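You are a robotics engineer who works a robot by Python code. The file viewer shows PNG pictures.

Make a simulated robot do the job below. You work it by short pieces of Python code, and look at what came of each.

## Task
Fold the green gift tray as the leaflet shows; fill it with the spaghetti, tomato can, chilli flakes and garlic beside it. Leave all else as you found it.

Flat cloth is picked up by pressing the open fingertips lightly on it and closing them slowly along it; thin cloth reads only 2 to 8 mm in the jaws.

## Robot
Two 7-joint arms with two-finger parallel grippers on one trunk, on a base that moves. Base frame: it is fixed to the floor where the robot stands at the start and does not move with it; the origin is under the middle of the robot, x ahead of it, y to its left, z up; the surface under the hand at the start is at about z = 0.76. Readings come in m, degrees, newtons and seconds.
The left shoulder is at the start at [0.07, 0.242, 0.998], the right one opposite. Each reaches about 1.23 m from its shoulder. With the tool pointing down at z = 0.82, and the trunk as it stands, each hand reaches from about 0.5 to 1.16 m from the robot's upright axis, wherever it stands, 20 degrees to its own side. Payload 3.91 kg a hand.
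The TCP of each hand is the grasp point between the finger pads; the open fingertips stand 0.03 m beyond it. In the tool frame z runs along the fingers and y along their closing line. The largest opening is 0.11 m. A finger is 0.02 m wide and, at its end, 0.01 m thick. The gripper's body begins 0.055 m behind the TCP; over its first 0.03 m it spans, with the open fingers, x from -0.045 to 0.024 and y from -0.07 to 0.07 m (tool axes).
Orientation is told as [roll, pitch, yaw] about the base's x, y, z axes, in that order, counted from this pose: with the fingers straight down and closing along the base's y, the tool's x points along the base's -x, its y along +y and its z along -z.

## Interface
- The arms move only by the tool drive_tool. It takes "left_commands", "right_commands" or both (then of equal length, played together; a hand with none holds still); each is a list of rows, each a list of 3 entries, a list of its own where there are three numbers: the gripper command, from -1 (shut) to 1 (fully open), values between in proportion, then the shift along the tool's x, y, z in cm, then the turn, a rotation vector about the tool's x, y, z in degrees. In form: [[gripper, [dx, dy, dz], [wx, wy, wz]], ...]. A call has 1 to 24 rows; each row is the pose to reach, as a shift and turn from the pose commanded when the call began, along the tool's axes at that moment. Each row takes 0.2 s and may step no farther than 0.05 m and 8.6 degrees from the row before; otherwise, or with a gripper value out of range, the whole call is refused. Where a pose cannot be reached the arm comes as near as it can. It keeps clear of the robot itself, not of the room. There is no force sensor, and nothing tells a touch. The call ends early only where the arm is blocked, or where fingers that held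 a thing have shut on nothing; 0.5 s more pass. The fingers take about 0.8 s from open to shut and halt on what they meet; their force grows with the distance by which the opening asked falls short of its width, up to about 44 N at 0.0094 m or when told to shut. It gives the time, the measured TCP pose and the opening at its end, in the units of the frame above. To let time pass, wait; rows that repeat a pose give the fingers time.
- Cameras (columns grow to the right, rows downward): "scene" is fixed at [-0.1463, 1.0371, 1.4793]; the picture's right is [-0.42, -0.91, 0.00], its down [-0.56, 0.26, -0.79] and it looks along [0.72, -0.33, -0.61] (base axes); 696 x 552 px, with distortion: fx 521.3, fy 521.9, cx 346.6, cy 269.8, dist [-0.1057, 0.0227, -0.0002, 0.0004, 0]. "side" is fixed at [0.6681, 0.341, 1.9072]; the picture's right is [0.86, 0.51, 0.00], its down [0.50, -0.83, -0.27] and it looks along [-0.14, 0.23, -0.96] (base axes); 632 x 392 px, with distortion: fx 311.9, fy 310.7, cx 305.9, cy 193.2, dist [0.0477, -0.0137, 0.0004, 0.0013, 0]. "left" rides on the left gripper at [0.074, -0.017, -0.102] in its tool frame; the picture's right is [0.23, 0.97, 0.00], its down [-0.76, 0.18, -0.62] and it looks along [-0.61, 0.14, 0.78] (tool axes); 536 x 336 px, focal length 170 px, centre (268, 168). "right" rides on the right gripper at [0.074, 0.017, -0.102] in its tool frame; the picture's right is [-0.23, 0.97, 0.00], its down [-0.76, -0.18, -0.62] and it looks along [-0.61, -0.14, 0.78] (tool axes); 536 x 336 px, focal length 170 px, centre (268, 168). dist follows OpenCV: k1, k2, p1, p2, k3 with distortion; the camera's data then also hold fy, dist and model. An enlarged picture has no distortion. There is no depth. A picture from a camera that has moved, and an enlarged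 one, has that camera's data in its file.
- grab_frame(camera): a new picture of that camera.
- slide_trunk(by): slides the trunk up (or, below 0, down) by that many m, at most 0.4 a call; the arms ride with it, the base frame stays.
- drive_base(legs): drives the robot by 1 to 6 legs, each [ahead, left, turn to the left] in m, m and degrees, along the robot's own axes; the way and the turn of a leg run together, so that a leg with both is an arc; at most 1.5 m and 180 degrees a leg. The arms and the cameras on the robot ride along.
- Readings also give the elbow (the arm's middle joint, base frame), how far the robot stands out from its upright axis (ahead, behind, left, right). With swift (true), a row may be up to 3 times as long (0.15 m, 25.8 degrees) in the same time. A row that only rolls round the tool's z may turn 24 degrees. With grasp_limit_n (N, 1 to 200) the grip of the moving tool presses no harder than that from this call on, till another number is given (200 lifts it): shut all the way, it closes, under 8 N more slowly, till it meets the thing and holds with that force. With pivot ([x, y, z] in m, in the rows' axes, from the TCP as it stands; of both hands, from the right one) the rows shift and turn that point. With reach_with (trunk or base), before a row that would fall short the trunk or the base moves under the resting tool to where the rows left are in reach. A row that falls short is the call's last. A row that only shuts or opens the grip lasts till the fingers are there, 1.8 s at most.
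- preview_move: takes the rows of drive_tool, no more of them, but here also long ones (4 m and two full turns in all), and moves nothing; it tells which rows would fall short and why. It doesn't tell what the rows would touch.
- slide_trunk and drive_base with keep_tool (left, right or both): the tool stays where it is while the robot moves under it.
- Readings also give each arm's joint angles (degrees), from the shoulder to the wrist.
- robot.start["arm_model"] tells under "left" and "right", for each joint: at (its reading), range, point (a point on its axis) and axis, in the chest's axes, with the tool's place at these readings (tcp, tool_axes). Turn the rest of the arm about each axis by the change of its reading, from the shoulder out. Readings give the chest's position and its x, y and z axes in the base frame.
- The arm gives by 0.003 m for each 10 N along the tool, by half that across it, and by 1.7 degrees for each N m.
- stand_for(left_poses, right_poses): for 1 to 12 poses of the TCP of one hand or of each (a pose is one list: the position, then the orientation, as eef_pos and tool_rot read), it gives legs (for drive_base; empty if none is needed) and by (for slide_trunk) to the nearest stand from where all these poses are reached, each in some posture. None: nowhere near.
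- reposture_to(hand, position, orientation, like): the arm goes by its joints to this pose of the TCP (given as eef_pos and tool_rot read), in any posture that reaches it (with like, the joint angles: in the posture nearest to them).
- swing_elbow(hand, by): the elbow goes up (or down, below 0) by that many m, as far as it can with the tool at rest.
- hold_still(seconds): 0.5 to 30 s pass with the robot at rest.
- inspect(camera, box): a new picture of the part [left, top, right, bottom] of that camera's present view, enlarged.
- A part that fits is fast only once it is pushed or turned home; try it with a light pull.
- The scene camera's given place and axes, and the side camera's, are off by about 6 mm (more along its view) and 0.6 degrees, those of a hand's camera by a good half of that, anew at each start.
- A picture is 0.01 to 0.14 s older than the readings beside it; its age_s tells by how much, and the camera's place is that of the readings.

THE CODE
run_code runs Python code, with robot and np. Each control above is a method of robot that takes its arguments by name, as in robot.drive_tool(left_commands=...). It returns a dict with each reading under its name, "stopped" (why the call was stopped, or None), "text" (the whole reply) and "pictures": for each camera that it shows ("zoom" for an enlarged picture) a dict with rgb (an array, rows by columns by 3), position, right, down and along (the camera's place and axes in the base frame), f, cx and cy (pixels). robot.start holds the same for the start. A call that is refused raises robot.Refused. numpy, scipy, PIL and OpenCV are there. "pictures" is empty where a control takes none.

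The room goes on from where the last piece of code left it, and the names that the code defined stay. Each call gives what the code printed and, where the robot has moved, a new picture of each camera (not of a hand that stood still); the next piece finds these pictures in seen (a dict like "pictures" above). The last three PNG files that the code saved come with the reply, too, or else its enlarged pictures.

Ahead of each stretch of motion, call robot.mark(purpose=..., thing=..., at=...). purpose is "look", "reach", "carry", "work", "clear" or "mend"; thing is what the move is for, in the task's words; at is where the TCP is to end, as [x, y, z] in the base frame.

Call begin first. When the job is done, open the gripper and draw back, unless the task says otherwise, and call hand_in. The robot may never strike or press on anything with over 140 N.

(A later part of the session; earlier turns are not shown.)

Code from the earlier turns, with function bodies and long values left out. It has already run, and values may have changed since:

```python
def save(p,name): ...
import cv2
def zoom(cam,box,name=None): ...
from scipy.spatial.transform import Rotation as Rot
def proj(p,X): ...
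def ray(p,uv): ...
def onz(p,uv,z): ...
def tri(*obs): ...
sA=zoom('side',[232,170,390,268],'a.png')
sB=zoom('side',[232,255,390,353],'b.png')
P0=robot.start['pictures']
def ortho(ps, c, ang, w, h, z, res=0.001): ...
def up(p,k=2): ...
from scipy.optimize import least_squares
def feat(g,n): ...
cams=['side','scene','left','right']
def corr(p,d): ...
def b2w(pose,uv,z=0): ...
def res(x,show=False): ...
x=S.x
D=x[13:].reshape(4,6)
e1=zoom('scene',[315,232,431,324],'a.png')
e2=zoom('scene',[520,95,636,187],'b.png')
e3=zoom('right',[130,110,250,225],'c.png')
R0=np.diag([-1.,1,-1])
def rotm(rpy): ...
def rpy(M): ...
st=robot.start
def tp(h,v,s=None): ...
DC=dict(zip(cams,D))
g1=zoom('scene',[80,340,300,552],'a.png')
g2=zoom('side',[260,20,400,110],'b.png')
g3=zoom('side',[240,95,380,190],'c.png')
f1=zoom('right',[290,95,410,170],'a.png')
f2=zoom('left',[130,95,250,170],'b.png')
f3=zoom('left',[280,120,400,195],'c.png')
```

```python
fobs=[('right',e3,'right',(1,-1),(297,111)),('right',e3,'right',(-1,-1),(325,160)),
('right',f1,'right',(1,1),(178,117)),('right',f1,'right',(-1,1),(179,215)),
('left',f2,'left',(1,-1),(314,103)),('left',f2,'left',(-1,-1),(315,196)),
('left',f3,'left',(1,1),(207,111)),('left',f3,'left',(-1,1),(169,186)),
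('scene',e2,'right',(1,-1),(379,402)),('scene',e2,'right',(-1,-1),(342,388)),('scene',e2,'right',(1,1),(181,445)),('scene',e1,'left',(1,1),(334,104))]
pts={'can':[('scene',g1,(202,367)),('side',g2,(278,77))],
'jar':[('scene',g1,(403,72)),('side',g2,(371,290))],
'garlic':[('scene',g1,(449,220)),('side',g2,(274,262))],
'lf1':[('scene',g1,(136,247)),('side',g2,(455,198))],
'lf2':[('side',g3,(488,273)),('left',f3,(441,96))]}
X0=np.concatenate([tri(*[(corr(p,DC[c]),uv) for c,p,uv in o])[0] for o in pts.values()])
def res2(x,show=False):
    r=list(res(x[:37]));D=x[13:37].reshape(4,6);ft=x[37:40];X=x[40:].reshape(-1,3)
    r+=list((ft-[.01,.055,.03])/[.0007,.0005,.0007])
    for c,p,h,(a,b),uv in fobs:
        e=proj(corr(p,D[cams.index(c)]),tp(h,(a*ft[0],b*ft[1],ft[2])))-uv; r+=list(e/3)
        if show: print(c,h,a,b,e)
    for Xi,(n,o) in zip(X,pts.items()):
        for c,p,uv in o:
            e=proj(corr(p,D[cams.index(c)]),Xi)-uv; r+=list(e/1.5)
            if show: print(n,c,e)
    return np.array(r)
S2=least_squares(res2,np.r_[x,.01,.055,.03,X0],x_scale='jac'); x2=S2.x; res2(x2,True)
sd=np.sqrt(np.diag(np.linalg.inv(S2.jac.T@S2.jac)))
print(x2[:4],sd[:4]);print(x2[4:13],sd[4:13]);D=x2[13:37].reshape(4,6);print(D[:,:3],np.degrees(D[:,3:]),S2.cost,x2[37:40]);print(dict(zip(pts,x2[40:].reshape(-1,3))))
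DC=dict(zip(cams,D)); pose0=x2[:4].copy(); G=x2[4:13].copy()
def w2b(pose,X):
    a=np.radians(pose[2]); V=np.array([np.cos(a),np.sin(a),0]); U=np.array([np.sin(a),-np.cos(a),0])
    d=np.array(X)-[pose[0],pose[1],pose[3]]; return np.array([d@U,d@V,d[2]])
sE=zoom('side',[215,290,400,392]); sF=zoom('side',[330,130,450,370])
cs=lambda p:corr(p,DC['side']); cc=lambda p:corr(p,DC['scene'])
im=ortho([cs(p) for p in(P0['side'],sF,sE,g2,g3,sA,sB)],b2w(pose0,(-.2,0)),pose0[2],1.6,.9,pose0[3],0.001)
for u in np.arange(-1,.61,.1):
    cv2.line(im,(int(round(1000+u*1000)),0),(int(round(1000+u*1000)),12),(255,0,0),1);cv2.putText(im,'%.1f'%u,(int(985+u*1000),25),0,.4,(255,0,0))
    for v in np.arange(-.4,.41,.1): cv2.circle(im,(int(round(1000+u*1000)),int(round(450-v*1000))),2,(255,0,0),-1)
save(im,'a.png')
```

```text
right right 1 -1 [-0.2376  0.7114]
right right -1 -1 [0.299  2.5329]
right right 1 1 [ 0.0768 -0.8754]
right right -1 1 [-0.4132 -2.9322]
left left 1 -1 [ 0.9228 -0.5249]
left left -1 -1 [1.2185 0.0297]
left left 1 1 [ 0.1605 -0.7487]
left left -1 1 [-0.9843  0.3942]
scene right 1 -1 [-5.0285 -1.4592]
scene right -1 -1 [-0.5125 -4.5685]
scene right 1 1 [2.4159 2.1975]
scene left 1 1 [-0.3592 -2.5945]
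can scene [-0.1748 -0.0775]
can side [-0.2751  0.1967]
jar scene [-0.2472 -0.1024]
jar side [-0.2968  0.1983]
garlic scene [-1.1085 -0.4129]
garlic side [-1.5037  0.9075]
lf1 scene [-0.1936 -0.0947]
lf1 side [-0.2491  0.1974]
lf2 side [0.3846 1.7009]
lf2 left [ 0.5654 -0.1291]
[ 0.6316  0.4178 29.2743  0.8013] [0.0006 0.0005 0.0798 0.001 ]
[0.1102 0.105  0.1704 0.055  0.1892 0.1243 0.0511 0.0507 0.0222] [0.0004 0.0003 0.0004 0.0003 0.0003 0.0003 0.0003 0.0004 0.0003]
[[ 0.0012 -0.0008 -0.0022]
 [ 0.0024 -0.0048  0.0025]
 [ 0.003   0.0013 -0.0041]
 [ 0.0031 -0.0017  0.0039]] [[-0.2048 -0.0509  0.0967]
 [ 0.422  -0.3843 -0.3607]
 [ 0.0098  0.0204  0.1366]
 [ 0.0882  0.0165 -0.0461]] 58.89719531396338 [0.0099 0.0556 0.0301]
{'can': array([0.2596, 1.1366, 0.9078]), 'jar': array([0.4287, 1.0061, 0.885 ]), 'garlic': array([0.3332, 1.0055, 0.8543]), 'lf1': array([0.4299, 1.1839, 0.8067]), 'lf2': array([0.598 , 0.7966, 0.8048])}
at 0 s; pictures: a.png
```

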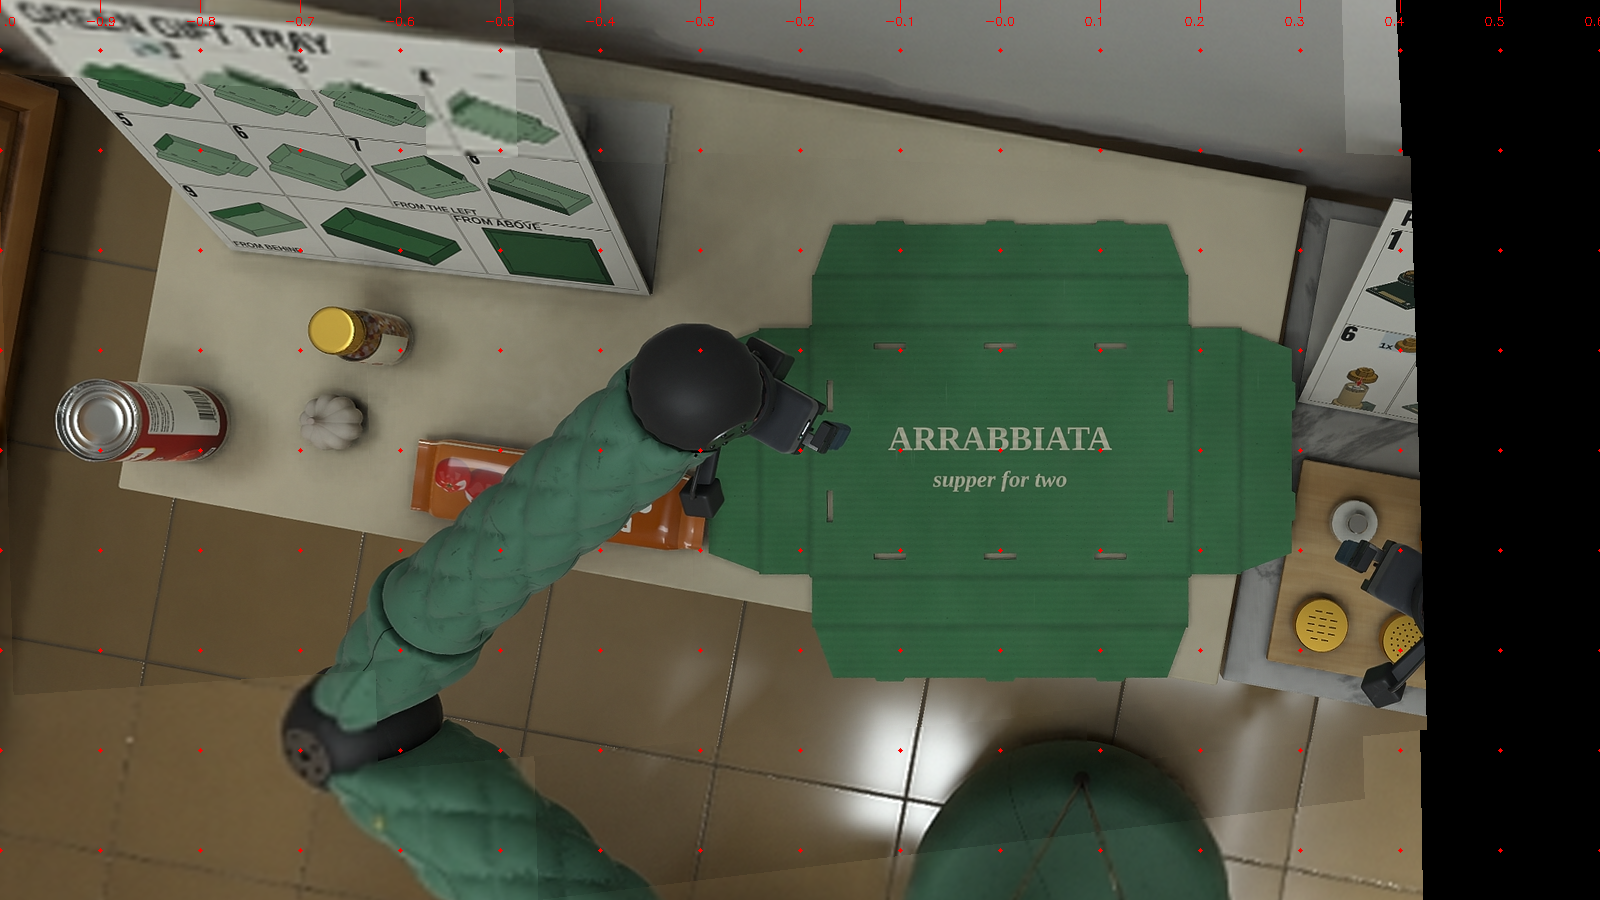

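```python
q1=zoom('scene',[150,205,215,256],'a.png')
q2=zoom('left',[395,125,515,200],'b.png')
rr=[zoom('right',b) for b in([320,0,430,70],[320,55,430,125],[410,0,520,70],[410,55,520,125],[370,110,480,180],[430,110,536,180])]
im=ortho([corr(p,DC['right']) for p in rr],b2w(pose0,(.22,0.05)),pose0[2],.2,.4,pose0[3],0.0004)
save(np.rot90(im).copy(),'c.png')
g=im.astype(float).sum(2)
for v in (0.0,0.055,-0.055):
    row=int(500-(v-.05)/.0004); pr=g[row-15:row+15].mean(0)
    us=.22+(np.arange(500)-250)*.0004
    print(v,[(round(us[i],4),int(pr[i])) for i in range(100,460,3)])
```

```text
(np.float64(0.232), 213), (np.float64(0.2332), 214), (np.float64(0.2344), 214), (np.float64(0.2356), 209), (np.float64(0.2368), 205), (np.float64(0.238), 200), (np.float64(0.2392), 195), (np.float64(0.2404), 191), (np.float64(0.2416), 195), (np.float64(0.2428), 202), (np.float64(0.244), 208), (np.float64(0.2452), 214), (np.float64(0.2464), 219), (np.float64(0.2476), 220), (np.float64(0.2488), 223), (np.float64(0.25), 222), (np.float64(0.2512), 221), (np.float64(0.2524), 224), (np.float64(0.2536), 227), (np.float64(0.2548), 228), (np.float64(0.256), 227), (np.float64(0.2572), 228), (np.float64(0.2584), 228), (np.float64(0.2596), 228), (np.float64(0.2608), 228), (np.float64(0.262), 227), (np.float64(0.2632), 226), (np.float64(0.2644), 227), (np.float64(0.2656), 226), (np.float64(0.2668), 225), (np.float64(0.268), 224), (np.float64(0.2692), 223), (np.float64(0.2704), 223), (np.float64(0.2716), 220), (np.float64(0.2728), 218), (np.float64(0.274), 217), (np.float64(0.2752), 214), (np.float64(0.2764), 209), (np.float64(0.2776), 186), (np.float64(0.2788), 118), (np.float64(0.28), 84), (np.float64(0.2812), 65), (np.float64(0.2824), 53), (np.float64(0.2836), 33), (np.float64(0.2848), 13), (np.float64(0.286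), 0), (np.float64(0.2872), 0), (np.float64(0.2884), 0), (np.float64(0.2896), 0), (np.float64(0.2908), 0), (np.float64(0.292), 0), (np.float64(0.2932), 0), (np.float64(0.2944), 0), (np.float64(0.2956), 0), (np.float64(0.2968), 0), (np.float64(0.298), 0), (np.float64(0.2992), 0), (np.float64(0.3004), 0), (np.float64(0.3016), 0), (np.float64(0.3028), 0)]
0.055 [(np.float64(0.16), 245), (np.float64(0.1612), 245), (np.float64(0.1624), 246), (np.float64(0.1636), 247), (np.float64(0.1648), 245), (np.float64(0.166), 247), (np.float64(0.1672), 261), (np.float64(0.1684), 21), (np.float64(0.1696), 217), (np.float64(0.1708), 321), (np.float64(0.172), 354), (np.float64(0.1732), 355), (np.float64(0.1744), 248), (np.float64(0.1756), 245), (np.float64(0.1768), 242), (np.float64(0.178), 242), (np.float64(0.1792), 241), (np.float64(0.1804), 238), (np.float64(0.1816), 236), (np.float64(0.1828), 232), (np.float64(0.184), 228), (np.float64(0.1852), 219), (np.float64(0.1864), 209), (np.float64(0.1876), 199), (np.float64(0.1888), 190), (np.float64(0.19), 184), (np.float64(0.1912), 186), (np.float64(0.1924), 189), (np.float64(0.1936), 192), (np.float64(0.1948), 196), (np.float64(0.196), 200), (np.float64(0.1972), 199), (np.float64(0.1984), 199), (np.float64(0.1996), 197), (np.float64(0.2008), 196), (np.float64(0.202), 194), (np.float64(0.2032), 194), (np.float64(0.2044), 196), (np.float64(0.2056), 194), (np.float64(0.2068), 193), (np.float64(0.208), 193), (np.float64(0.2092), 193), (np.float64(0.2104), 193), (np.float64(0.2116), 193), (np.float64(0.2128), 193), (np.float64(0.214), 192), (np.float64(0.2152), 192), (np.float64(0.2164), 196), (np.float64(0.2176), 211), (np.float64(0.2188), 223), (np.float64(0.22), 226), (np.float64(0.2212), 226), (np.float64(0.2224), 226), (np.float64(0.2236), 227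), (np.float64(0.2248), 227), (np.float64(0.226), 227), (np.float64(0.2272), 227), (np.float64(0.2284), 227), (np.float64(0.2296), 228), (np.float64(0.2308), 228), (np.float64(0.232), 228), (np.float64(0.2332), 226), (np.float64(0.2344), 228), (np.float64(0.2356), 223), (np.float64(0.2368), 217), (np.float64(0.238), 212), (np.float64(0.2392), 205), (np.float64(0.2404), 203), (np.float64(0.2416), 208), (np.float64(0.2428), 215), (np.float64(0.244), 221), (np.float64(0.2452), 227), (np.float64(0.2464), 231), (np.float64(0.2476), 229), (np.float64(0.2488), 228), (np.float64(0.25), 228), (np.float64(0.2512), 227), (np.float64(0.2524), 225), (np.float64(0.2536), 224), (np.float64(0.2548), 222), (np.float64(0.256), 220), (np.float64(0.2572), 222), (np.float64(0.2584), 224), (np.float64(0.2596), 224), (np.float64(0.2608), 223), (np.float64(0.262), 223), (np.float64(0.2632), 224), (np.float64(0.2644), 223), (np.float64(0.2656), 222), (np.float64(0.2668), 222), (np.float64(0.268), 222), (np.float64(0.2692), 222), (np.float64(0.2704), 223), (np.float64(0.2716), 223), (np.float64(0.2728), 222), (np.float64(0.274), 221), (np.float64(0.2752), 222), (np.float64(0.2764), 222), (np.float64(0.2776), 223), (np.float64(0.2788), 222), (np.float64(0.28), 222), (np.float64(0.2812), 219), (np.float64(0.2824), 221), (np.float64(0.2836), 201), (np.float64(0.2848), 158), (np.float64(0.286), 151), (np.float64(0.2872), 148), (np.float64(0.2884), 147), (np.float64(0.2896), 146), (np.float64(0.2908), 148), (np.float64(0.292), 147), (np.float64(0.2932), 147), (np.float64(0.2944), 147), (np.float64(0.2956), 147), (np.float64(0.2968), 143), (np.float64(0.298), 103), (np.float64(0.2992), 68), (np.float64(0.3004), 29), (np.float64(0.3016), 0), (np.float64(0.3028), 0)]
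-0.055 [(np.float64(0.16), 238), (np.float64(0.1612), 238), (np.float64(0.1624), 240), (np.float64(0.1636), 240), (np.float64(0.1648), 241), (np.float64(0.166), 244), (np.float64(0.1672), 257), (np.float64(0.1684), 19), (np.float64(0.1696), 207), (np.float64(0.1708), 325), (np.float64(0.172), 352), (np.float64(0.1732), 327), (np.float64(0.1744), 246), (np.float64(0.1756), 245), (np.float64(0.1768), 242), (np.float64(0.178), 242), (np.float64(0.1792), 243), (np.float64(0.1804), 243), (np.float64(0.1816), 241), (np.float64(0.1828), 240), (np.float64(0.184), 239), (np.float64(0.1852), 234), (np.float64(0.1864), 229), (np.float64(0.1876), 223), (np.float64(0.1888), 216), (np.float64(0.19), 209), (np.float64(0.1912), 215), (np.float64(0.1924), 222), (np.float64(0.1936), 228), (np.float64(0.1948), 232), (np.float64(0.196), 237), (np.float64(0.1972), 238), (np.float64(0.1984), 237), (np.float64(0.1996), 234), (np.float64(0.2008), 234), (np.float64(0.202), 233), (np.float64(0.2032), 230), (np.float64(0.2044), 229), (np.float64(0.2056), 228), (np.float64(0.2068), 227), (np.float64(0.208), 226), (np.float64(0.2092), 223), (np.float64(0.2104), 219), (np.float64(0.2116), 219), (np.float64(0.2128), 218), (np.float64(0.214), 218), (np.float64(0.2152), 216), (np.float64(0.2164), 217), (np.float64(0.2176), 216), (np.float64(0.2188), 216), (np.float64(0.22), 216), (np.float64(0.2212), 216), (np.float64(0.2224), 216), (np.float64(0.2236), 216), (np.float64(0.2248), 216), (np.float64(0.226), 216), (np.float64(0.2272), 217), (np.float64(0.2284), 217), (np.float64(0.2296), 217), (np.float64(0.2308), 216), (np.float64(0.232), 216), (np.float64(0.2332), 218), (np.float64(0.2344), 218), (np.float64(0.2356), 214), (np.float64(0.2368), 210), (np.float64(0.238), 205), (np.float64(0.2392), 200), (np.float64(0.2404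), 193), (np.float64(0.2416), 200), (np.float64(0.2428), 205), (np.float64(0.244), 211), (np.float64(0.2452), 215), (np.float64(0.2464), 218), (np.float64(0.2476), 216), (np.float64(0.2488), 215), (np.float64(0.25), 213), (np.float64(0.2512), 212), (np.float64(0.2524), 211), (np.float64(0.2536), 211), (np.float64(0.2548), 210), (np.float64(0.256), 210), (np.float64(0.2572), 209), (np.float64(0.2584), 208), (np.float64(0.2596), 207), (np.float64(0.2608), 207), (np.float64(0.262), 206), (np.float64(0.2632), 204), (np.float64(0.2644), 205), (np.float64(0.2656), 206), (np.float64(0.2668), 204), (np.float64(0.268), 204), (np.float64(0.2692), 203), (np.float64(0.2704), 202), (np.float64(0.2716), 201), (np.float64(0.2728), 202), (np.float64(0.274), 201), (np.float64(0.2752), 202), (np.float64(0.2764), 202), (np.float64(0.2776), 204), (np.float64(0.2788), 204), (np.float64(0.28), 204), (np.float64(0.2812), 204), (np.float64(0.2824), 203), (np.float64(0.2836), 203), (np.float64(0.2848), 202), (np.float64(0.286), 202), (np.float64(0.2872), 202), (np.float64(0.2884), 203), (np.float64(0.2896), 204), (np.float64(0.2908), 204), (np.float64(0.292), 204), (np.float64(0.2932), 206), (np.float64(0.2944), 215), (np.float64(0.2956), 119), (np.float64(0.2968), 123), (np.float64(0.298), 131), (np.float64(0.2992), 133), (np.float64(0.3004), 133), (np.float64(0.3016), 135), (np.float64(0.3028), 130)]
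at 0 s; pictures: a.png, b.png, c.png
```

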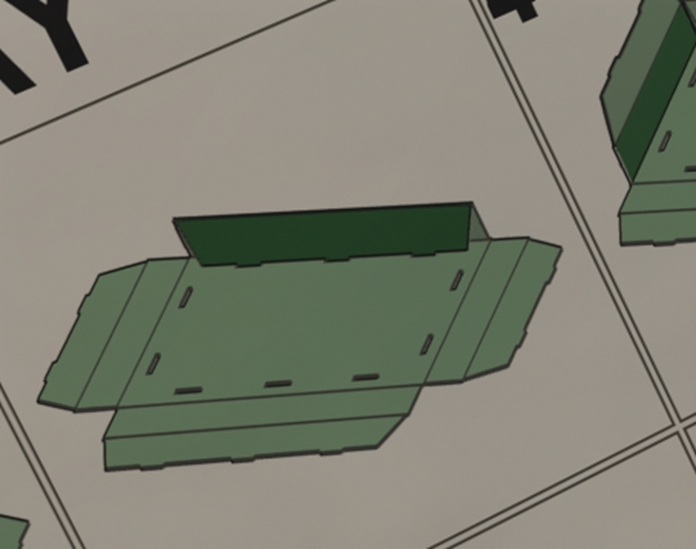

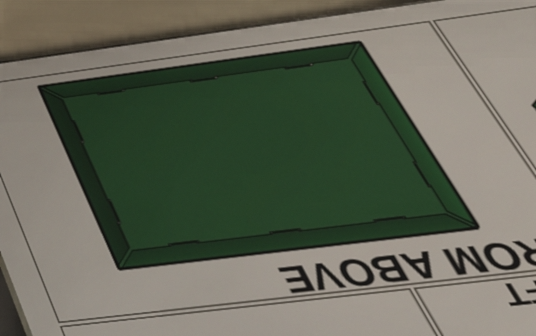

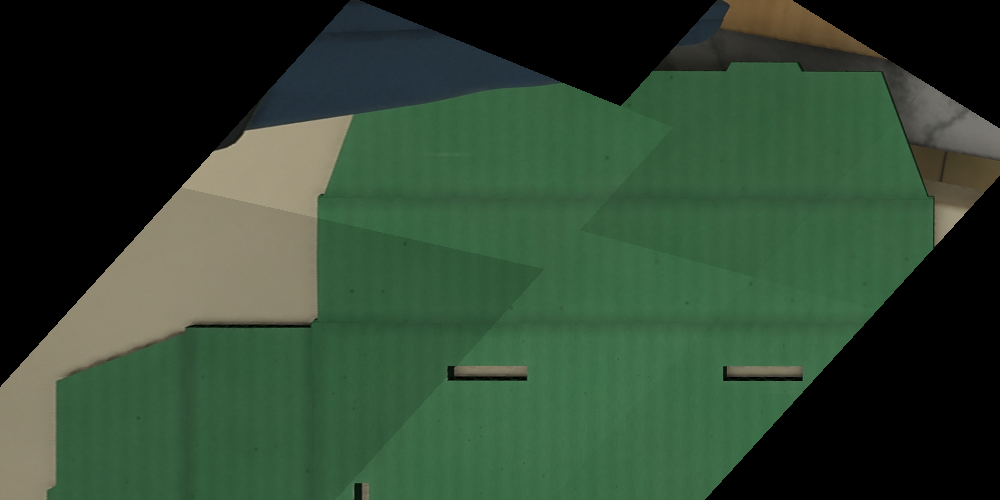

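```python
from scipy.spatial.transform import Slerp
from scipy.interpolate import PchipInterpolator
A_,B_,H1,H2,TT=0.19,0.125,0.050,0.051,0.0015
G=np.array([.1105,.106,.171,.055,A_,B_,H1,H2,.0222])
pose=pose0.copy()
CMD={h:[np.array(st[h+'_eef_pos']),rotm(st[h+'_tool_rot']),0.11] for h in('left','right')}
def gcmd(gap): return float(np.clip(gap/0.055-1,-1,1))
def rows(h,W):
    p0,M0,_=CMD[h]
    return [[gcmd(g),(M0.T@(np.array(p)-p0)*100).tolist(),Rot.from_matrix(M0.T@M).as_rotvec(degrees=True).tolist()] for p,M,g in W]
def ang(Ma,Mb): return np.degrees(Rot.from_matrix(Ma.T@Mb).magnitude())
def path(h,K,n=None,step=0.04,astep=7.5,start=None,ease=True):
    K=[start or CMD[h]]+list(K)
    d=[max(np.linalg.norm(np.array(b[0])-a[0])/step,ang(a[1],b[1])/astep,abs(a[2]-b[2])/0.03,1e-3) for a,b in zip(K,K[1:])]
    t=np.r_[0,np.cumsum(d)]
    fp=PchipInterpolator(t,np.array([k[0] for k in K])); fr=Slerp(t,Rot.from_matrix([k[1] for k in K]))
    tt=np.linspace(0,t[-1],400); PP=fp(tt); RR=fr(tt)
    ds=np.maximum(np.maximum(np.linalg.norm(np.diff(PP,axis=0),axis=1)/step,np.degrees((RR[:-1].inv()*RR[1:]).magnitude())/astep),0.3*np.diff(tt))
    s=np.r_[0,np.cumsum(ds)]
    n=n or int(np.ceil(s[-1]+(1.2 if ease else 0)))
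    w=np.ones(n)
    if ease and n>2: w[0]=.55; w[-1]=.35
    q=np.clip(np.interp(np.cumsum(w)/w.sum()*s[-1],s,tt),0,t[-1])
    return [[fp(x),fr(x).as_matrix(),float(np.interp(x,t,[k[2] for k in K]))] for x in q]
def report(r,hs=('left','right')):
    for h in hs:
        p=np.array(r[h+'_eef_pos']);M=rotm(r[h+'_tool_rot'])
        print(h,'pos',p,'rot',r[h+'_tool_rot'],'gap',r[h+'_finger_gap'],'| blank',w2b(pose,p),'err mm(u,v,z)',np.round((w2b(pose,p)-w2b(pose,CMD[h][0]))*1000,1),'rot err',np.round(Rot.from_matrix(CMD[h][1].T@M).as_rotvec(degrees=True),1),'q',r[h+'_joint angles'])
    print('t',r['time_s'],'stopped',r['stopped'])
def go(left=None,right=None,quiet=False,**kw):
    global st
    W={h:list(w) for h,w in(('left',left),('right',right)) if w}
    n=max(len(w) for w in W.values())
    for h in W: W[h]+= [W[h][-1]]*(n-len(W[h]))
    for i in range(0,n,24):
        r=robot.drive_tool(**{h+'_commands':rows(h,w[i:i+24]) for h,w in W.items()},**kw); st=r
        for h,w in W.items(): CMD[h]=list(w[i:i+24][-1])
        if r['stopped']: print(r['text']); break
    if not quiet or r['stopped']: report(r)
    return r
def sync(h): CMD[h]=[np.array(st[h+'_eef_pos']),rotm(st[h+'_tool_rot']),CMD[h][2]]
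def axes(pose):
    a=np.radians(pose[2]); return np.array([np.sin(a),-np.cos(a),0]),np.array([np.cos(a),np.sin(a),0])
Z=np.array([0,0,1.])
def wallframe(w):
    U,V=axes(pose); O={'far':V,'near':-V,'left':-U,'right':U}[w]
    L=U if w in('far','near') else V
    c=b2w(pose,(0,0),-TT)+O*(B_ if w in('far','near') else A_)
    M=rotm([0,0,pose[2]-90 if w in('far','near') else pose[2]])
    return c,O,L,M
def wpose(w,l,s,z,gap,ref,tilt=0):
    # ref: 'op' tip edge of outer pad, 'ip' inner pad, 'ib' inner finger's back, 'mid'; tilt>0: fingers point inward
    c,O,L,M=wallframe(w)
    Rt=Rot.from_rotvec(np.cross(Z,O)*np.radians(tilt)).as_matrix()
    off={'op':gap/2,'ip':-gap/2,'ib':-gap/2-0.01,'mid':0}[ref]
    return [c+L*l+O*s+Z*z-Rt@(O*off-Z*0.03),Rt@M,gap]
def hpose(u,v,z,gap=0.09,dyaw=0): return [b2w(pose,(u,v),z+0.03),rotm([0,0,pose[2]+dyaw]),gap]
Ls=[wpose('far',-.04,.11,.02,.05,'op',6),wpose('far',-.04,.10,0,.05,'op',6),wpose('far',-.04,.08,.06,.05,'ib'),wpose('far',-.04,-.04,.06,.05,'ib'),wpose('left',.02,.10,0,.05,'op',6),wpose('left',.02,.08,.06,.05,'ib'),hpose(-.05,.04,0),hpose(-.05,.04,0),hpose(-.05,.04,0),hpose(-.05,.04,0)]
Rs=[hpose(.04,-.05,.02)]+[hpose(.04,-.05,0)]*5+[wpose('right',0,.11,0,.05,'ib'),wpose('right',0,-.04,.06,.05,'ib'),wpose('near',.04,.11,0,.05,'ib'),wpose('near',.04,-.04,.06,.05,'ib')]
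print(robot.preview_move(left_commands=rows('left',Ls),right_commands=rows('right',Rs))['text'])
```

```text
every row is in reach
at 0 s; pictures: scene, side
```

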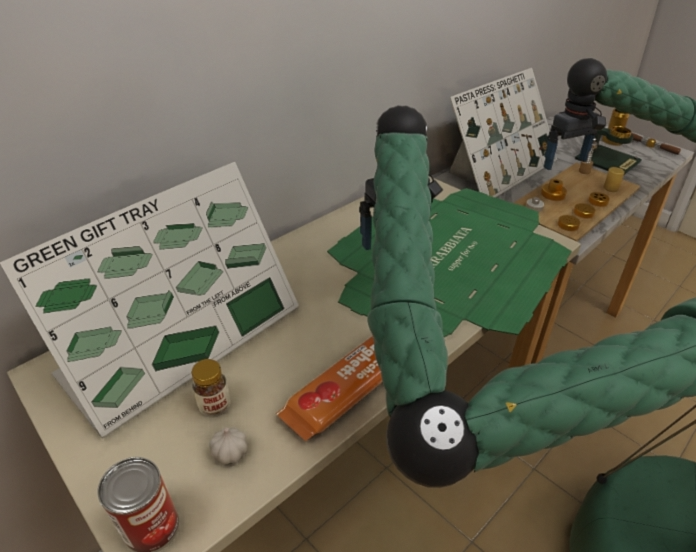

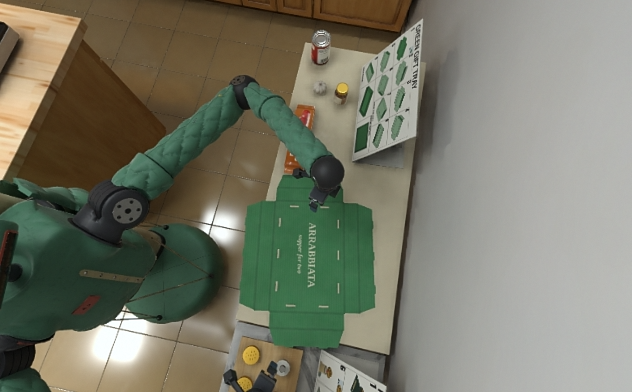

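```python
Lt=wpose('far',-.04,.108,.018,.05,'op',6); Rt_=hpose(.035,-.05,.016)
robot.mark(purpose='reach',thing='green gift tray',at=Lt[0].tolist())
Rv=hpose(.13,-.07,.07,gap=.095,dyaw=-6)
n=max(len(path('left',[Lt])),len(path('right',[Rv,Rt_])))
r=go(left=path('left',[Lt],n),right=path('right',[Rv,Rt_],n))
```

```text
left pos [0.7941 0.5553 0.8528] rot [-6.1, 0.0, -60.9] gap 0.0491 | blank [-0.0405  0.209   0.0515] err mm(u,v,z) [-0.5 -2.3  2.6] rot err [0.1 0.  0.2] q [71.4, 62.5, -57.8, 88.3, 85.2, -108.5, -37.3]
right pos [0.603  0.3631 0.8485] rot [0.2, -0.4, 29.1] gap 0.0912 | blank [ 0.0337 -0.0517  0.0472] err mm(u,v,z) [-1.3 -1.7  1.2] rot err [-0.2 -0.4  0.2] q [89.8, -6.8, -84.5, 88.7, -91.2, 95.1, -113.7]
t 4.0 stopped None
at 4 s; pictures: scene, right, left, side
```

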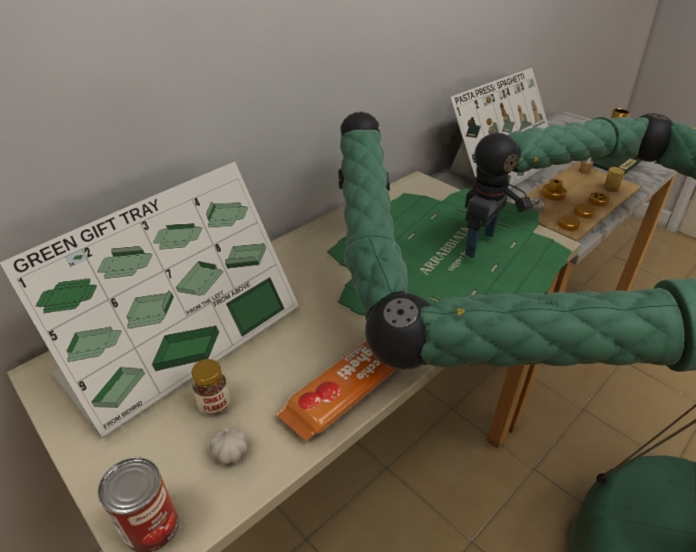

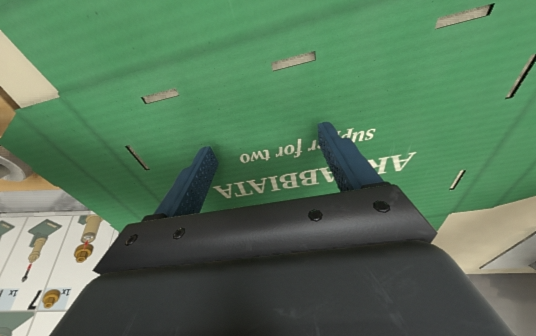

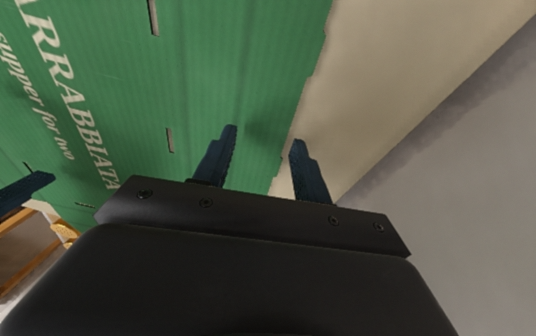

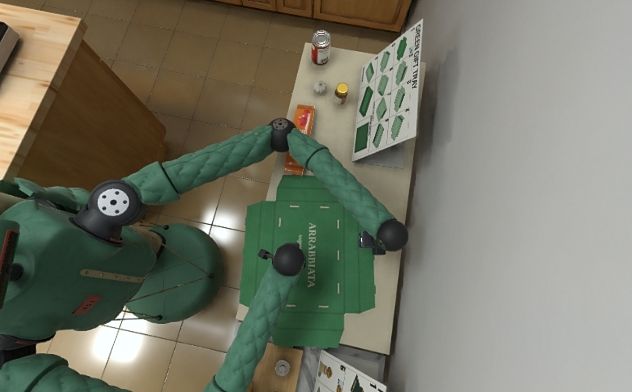

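```python
print(st['text'])
ANG={w:[0,0] for w in('far','left','right','near')}
def wallpts(w,t1,t2):
    c,O,L,_=wallframe(w); a=np.radians(t1); b=np.radians(t1+t2)
    e1=O*np.cos(a)+Z*np.sin(a); n1=-O*np.sin(a)+Z*np.cos(a); e2=O*np.cos(b)+Z*np.sin(b); n2=-O*np.sin(b)+Z*np.cos(b)
    W=lambda l,r,n=1:c+L*l+e1*r+n1*TT*n
    F=lambda l,r,n=1:c+L*l+e1*H1+e2*r+n2*TT*n
    return W,F
def polylines():
    out=[]
    for w,(t1,t2) in ANG.items():
        c,O,L,_=wallframe(w); lng=w in('far','near'); a=(A_ if lng else B_)-.0012
        tabs=[-.1105,0,.1105] if lng else [-.055,.055]
        W,F=wallpts(w,t1,t2); n=1 if t1+t2<90 else -1
        out.append([W(-a,0),W(-a,H1),W(a,H1),W(a,0),W(-a,0)])
        pl=[F(-a+.002,0,n),F(-a+.021,H2,n)]
        for t in tabs:
            pl+=[F(t-.015,H2,n),F(t-.013,H2+.0035,n),F(t+.013,H2+.0035,n),F(t+.015,H2,n)]
            out.append([c+Z*TT+L*(t+x)-O*y for x,y in[(-.0158,.016),(.0158,.016),(.0158,.022),(-.0158,.022),(-.0158,.016)]])
        out.append(pl+[F(a-.021,H2,n),F(a-.002,0,n)])
    return out
def over(p,cam,k=2,col=(255,0,255)):
    q=corr(p,DC[cam]); im=up(p,k).copy()
    for pl in polylines():
        for a,b in zip(pl,pl[1:]):
            X=a+np.linspace(0,1,max(2,int(np.linalg.norm(b-a)/.003)))[:,None]*(b-a)
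            X=X[(X-q['position'])@q['along']>.02]
            for uv in (proj(q,X)+.5)*k-.5:
                if 0<=uv[0]<im.shape[1] and 0<=uv[1]<im.shape[0]: cv2.circle(im,(int(round(uv[0])),int(round(uv[1]))),1,col,-1)
    return im
l1=zoom('left',[130,0,410,180]); r1=zoom('right',[0,0,300,188]); r2=zoom('right',[236,0,536,200])
save(over(l1,'left'),'a.png');save(over(r1,'right'),'b.png');save(over(r2,'right'),'c.png')
r=robot.grab_frame(camera='left'); print(r['text'])
```

```text
time_s: 4.0
left_eef_pos: [0.7941, 0.5553, 0.8528]
left_tool_rot: [-6.1, 0.0, -60.9]
left_finger_gap: 0.0491
left_joint angles: [71.4, 62.5, -57.8, 88.3, 85.2, -108.5, -37.3]
left_elbow: [0.3397, 0.7088, 0.9248]
right_eef_pos: [0.603, 0.3631, 0.8485]
right_tool_rot: [0.2, -0.4, 29.1]
right_finger_gap: 0.0912
right_joint angles: [89.8, -6.8, -84.5, 88.7, -91.2, 95.1, -113.7]
right_elbow: [0.6029, -0.1449, 1.0008]
left joints allow a turn about the tool's z of: [130.0, -210.0]
right joints allow a turn about the tool's z of: [290.0, -50.0]
trunk travel left (down, up): [-0.443, 0.497]
robot x, y, heading: [-0.0001, 0.0017, 0.2]
stands out: [0.869, 0.27, 0.802, 0.313]
chest position: [0.01, 0.0053, 0.9975]
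chest axes: [[1.0, -0.0001, -0.0097], [0.0, 1.0, -0.0059], [0.0097, 0.0059, 0.9999]]
taken
at 4 s; pictures: a.png, b.png, c.png
```

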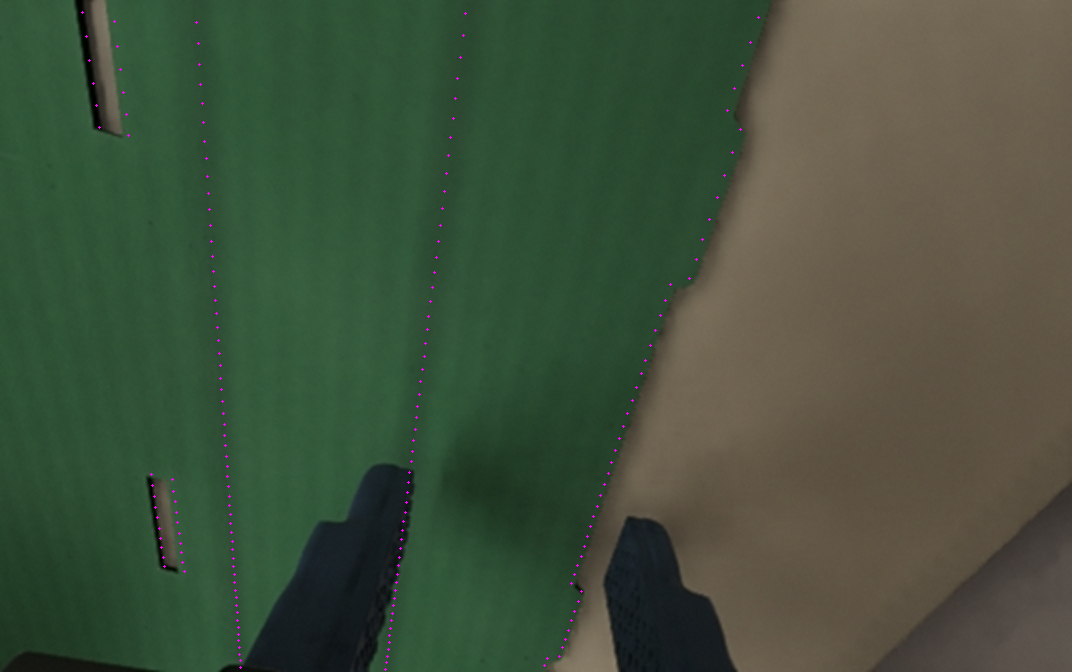

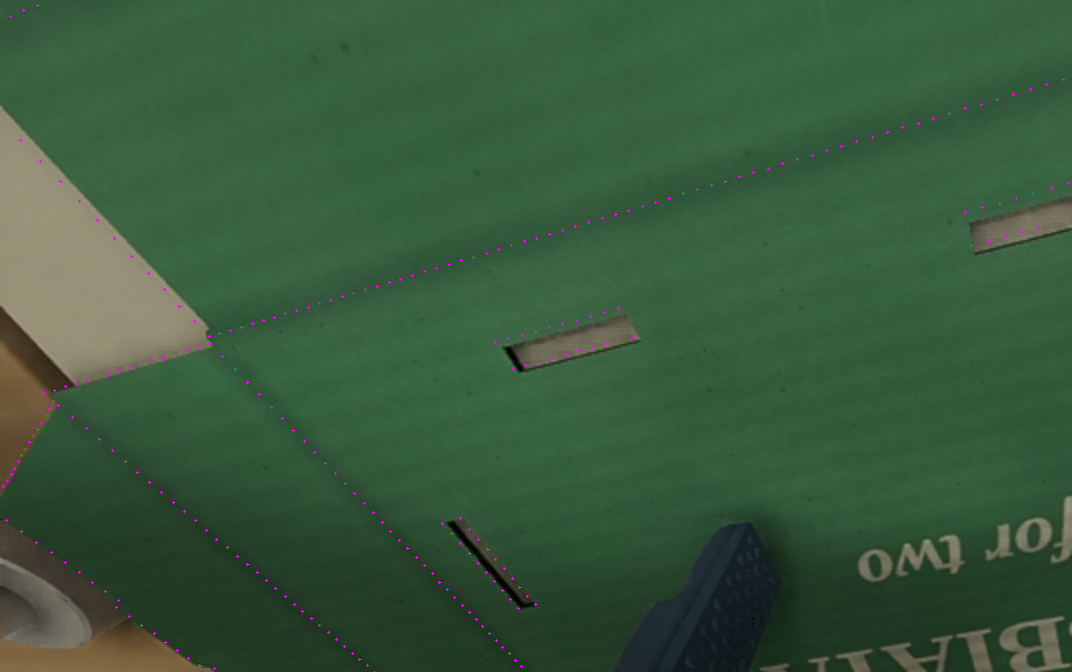

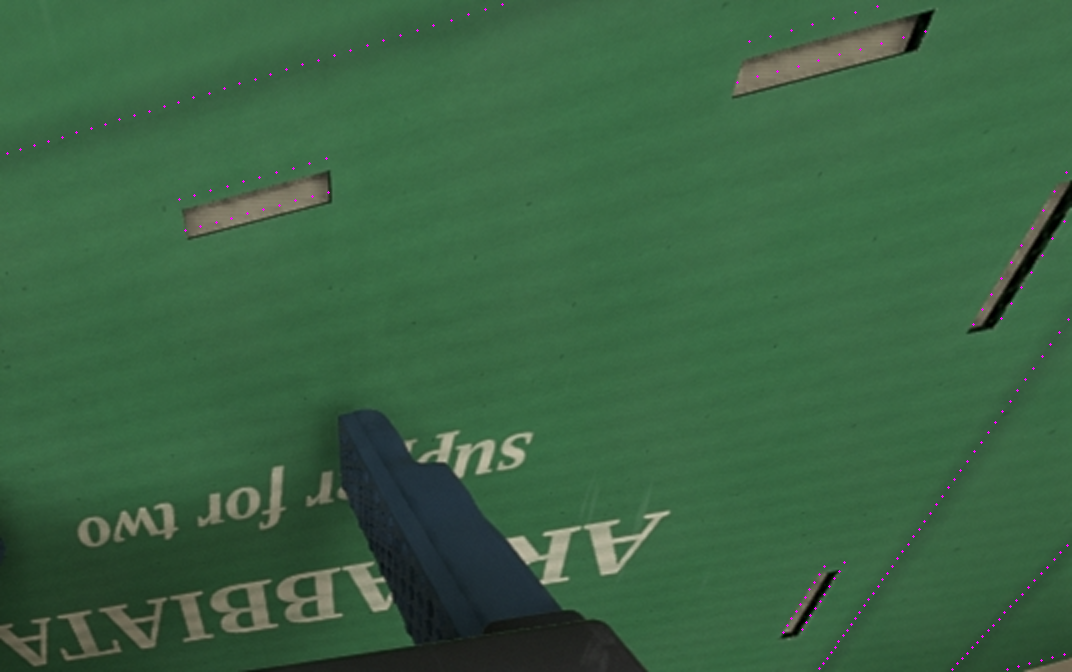

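```python
Lt=wpose('far',-.04,.109,-.003,.05,'op',6); Rt_=hpose(.035,-.05,-.0065)
robot.mark(purpose='reach',thing='green gift tray',at=Lt[0].tolist())
r=go(left=path('left',[Lt],4),right=path('right',[Rt_],4))
def fing(h,w):
    c,O,L,_=wallframe(w); M=rotm(st[h+'_tool_rot']); sg=np.sign(M[:,1]@O); g=st[h+'_finger_gap']
    out={}
    for n,y in(('op',g/2),('ip',-g/2),('ib',-g/2-.01)):
        X=tp(h,(0,sg*y,.03),st)-c; out[n]=np.round(np.array([X@L,X@O,X[2]])*1000,1)
    return out
print(fing('left','far'),st['chest position'],st['chest axes'])
l1=zoom('left',[190,80,350,180]);save(over(l1,'left'),'a.png')
l2=zoom('left',[0,140,120,215]);save(l2,'b.png')
```

```text
left pos [0.7954 0.5554 0.8343] rot [-6.0, 0.0, -60.9] gap 0.0485 | blank [-0.0399  0.2102  0.033 ] err mm(u,v,z) [ 0.1 -2.1  5.1] rot err [-0.   0.   0.2] q [70.0, 62.4, -58.0, 88.1, 84.5, -107.0, -37.7]
right pos [0.6052 0.3623 0.8334] rot [0.1, -0.4, 29.1] gap 0.0912 | blank [ 0.0355 -0.0501  0.0321] err mm(u,v,z) [ 0.5 -0.1  8.6] rot err [-0.1 -0.4  0.2] q [88.9, -6.7, -85.5, 88.6, -92.0, 94.2, -114.0]
t 4.9 stopped None
{'op': array([-39.9, 106.2,   2.1]), 'ip': array([-40. ,  57.9,   7.2]), 'ib': array([-40. ,  48. ,   8.3])} [0.0093, 0.0058, 0.9975] [[1.0, 0.0, -0.0087], [-0.0001, 1.0, -0.0054], [0.0087, 0.0054, 0.9999]]
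at 5 s; pictures: scene, right, left, side, a.png, b.png
```

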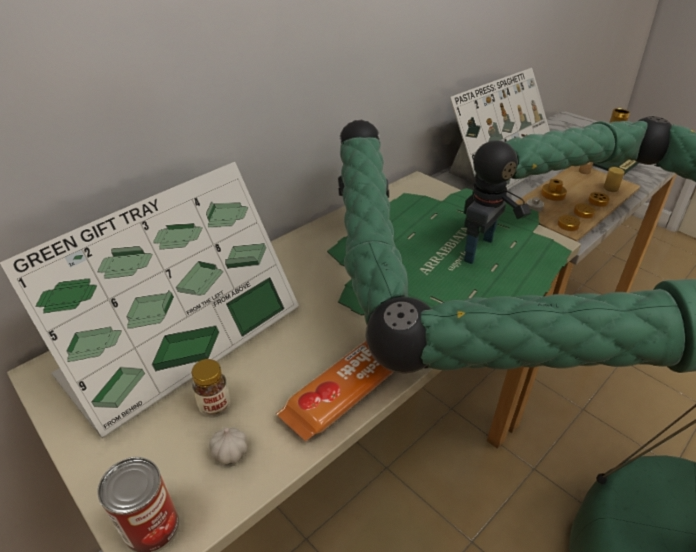

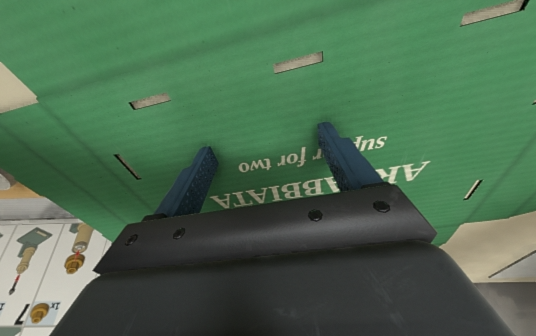

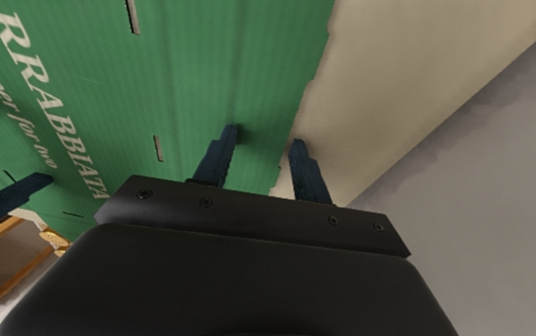

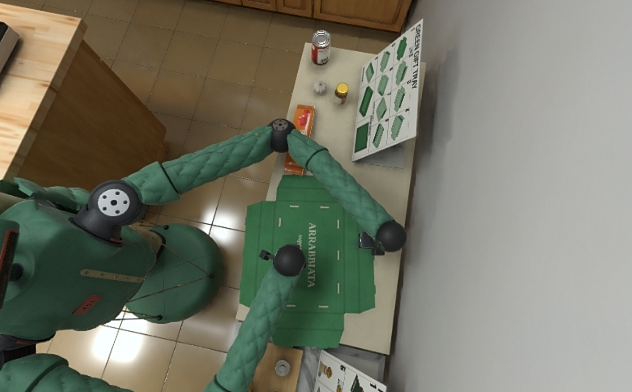

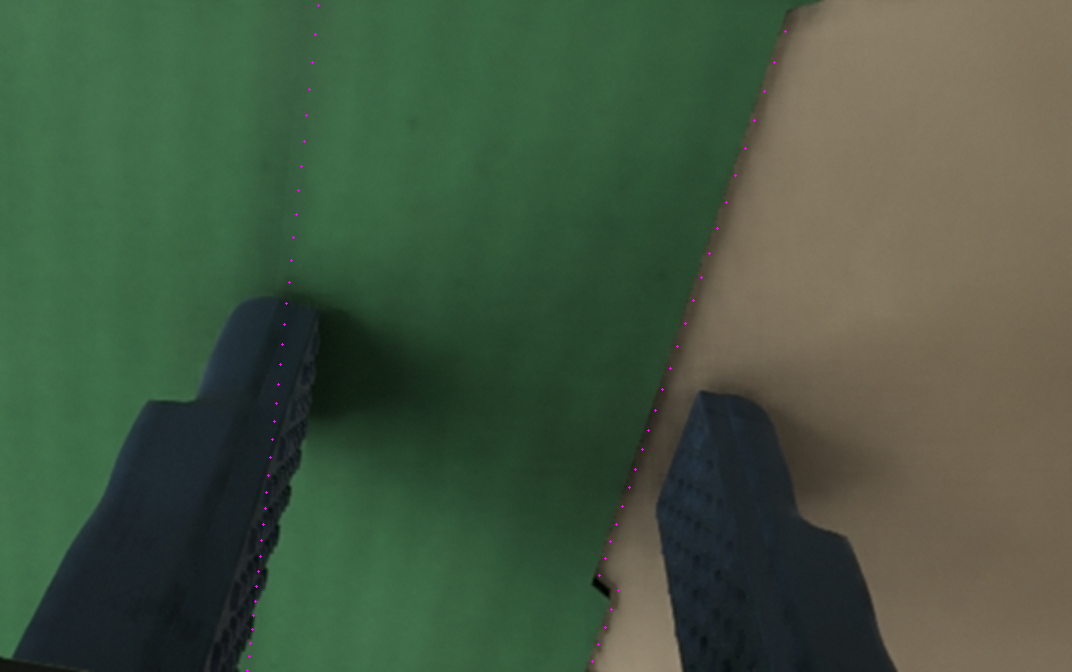

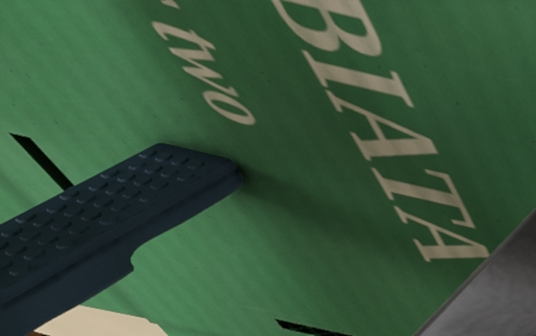

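```python
pose[3]=0.8034
def arc(w,l,ths,off,R=0.047,gap=.05,tilt=4,z0=-0.0006):
    return [wpose(w,l,H1+R*np.cos(np.radians(t))-z0*np.sin(np.radians(t))-off[0],R*np.sin(np.radians(t))+z0*np.cos(np.radians(t))-off[1],gap,'op',tilt) for t in ths]
off=(-.0026,.0033)
W=[wpose('far',-.04,.102-off[0],-.0015-off[1],.05,'op',4.5),wpose('far',-.04,.097-off[0],-.0015-off[1],.05,'op',4)]+arc('far',-.04,[3,10,19,29,36],off)
robot.mark(purpose='work',thing='green gift tray',at=W[-1][0].tolist())
r=go(left=W)
print(fing('left','far'),st['chest position'],st['chest axes'])
ANG['far']=[0,36]
l1=zoom('left',[150,40,390,190]);save(over(l1,'left'),'a.png')
s1=zoom('scene',[310,170,480,305]);save(over(s1,'scene'),'b.png')
```

```text
left pos [0.7786 0.5461 0.8591] rot [-4.1, -0.1, -61.0] gap 0.049 | blank [-0.04    0.191   0.0557] err mm(u,v,z) [-0.  -2.1  1.7] rot err [ 0.1 -0.1  0.3] q [70.5, 63.9, -56.8, 92.0, 84.8, -107.8, -35.5]
right pos [0.6047 0.3618 0.8333] rot [-0.1, -0.2, 29.2] gap 0.0911 | blank [ 0.0357 -0.0508  0.0299] err mm(u,v,z) [ 0.7 -0.8  8.5] rot err [ 0.1 -0.2  0.1] q [88.9, -6.7, -85.5, 88.6, -91.8, 94.3, -114.1]
t 6.8 stopped None
{'op': array([-39.9,  88.3,  25.5]), 'ip': array([-40.1,  39.4,  29. ]), 'ib': array([-40.2,  29.4,  29.7])} [0.0091, 0.0056, 0.9971] [[1.0, -0.0001, -0.0085], [0.0, 1.0, -0.0053], [0.0085, 0.0053, 1.0]]
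at 7 s; pictures: scene, left, side, a.png, b.png
```

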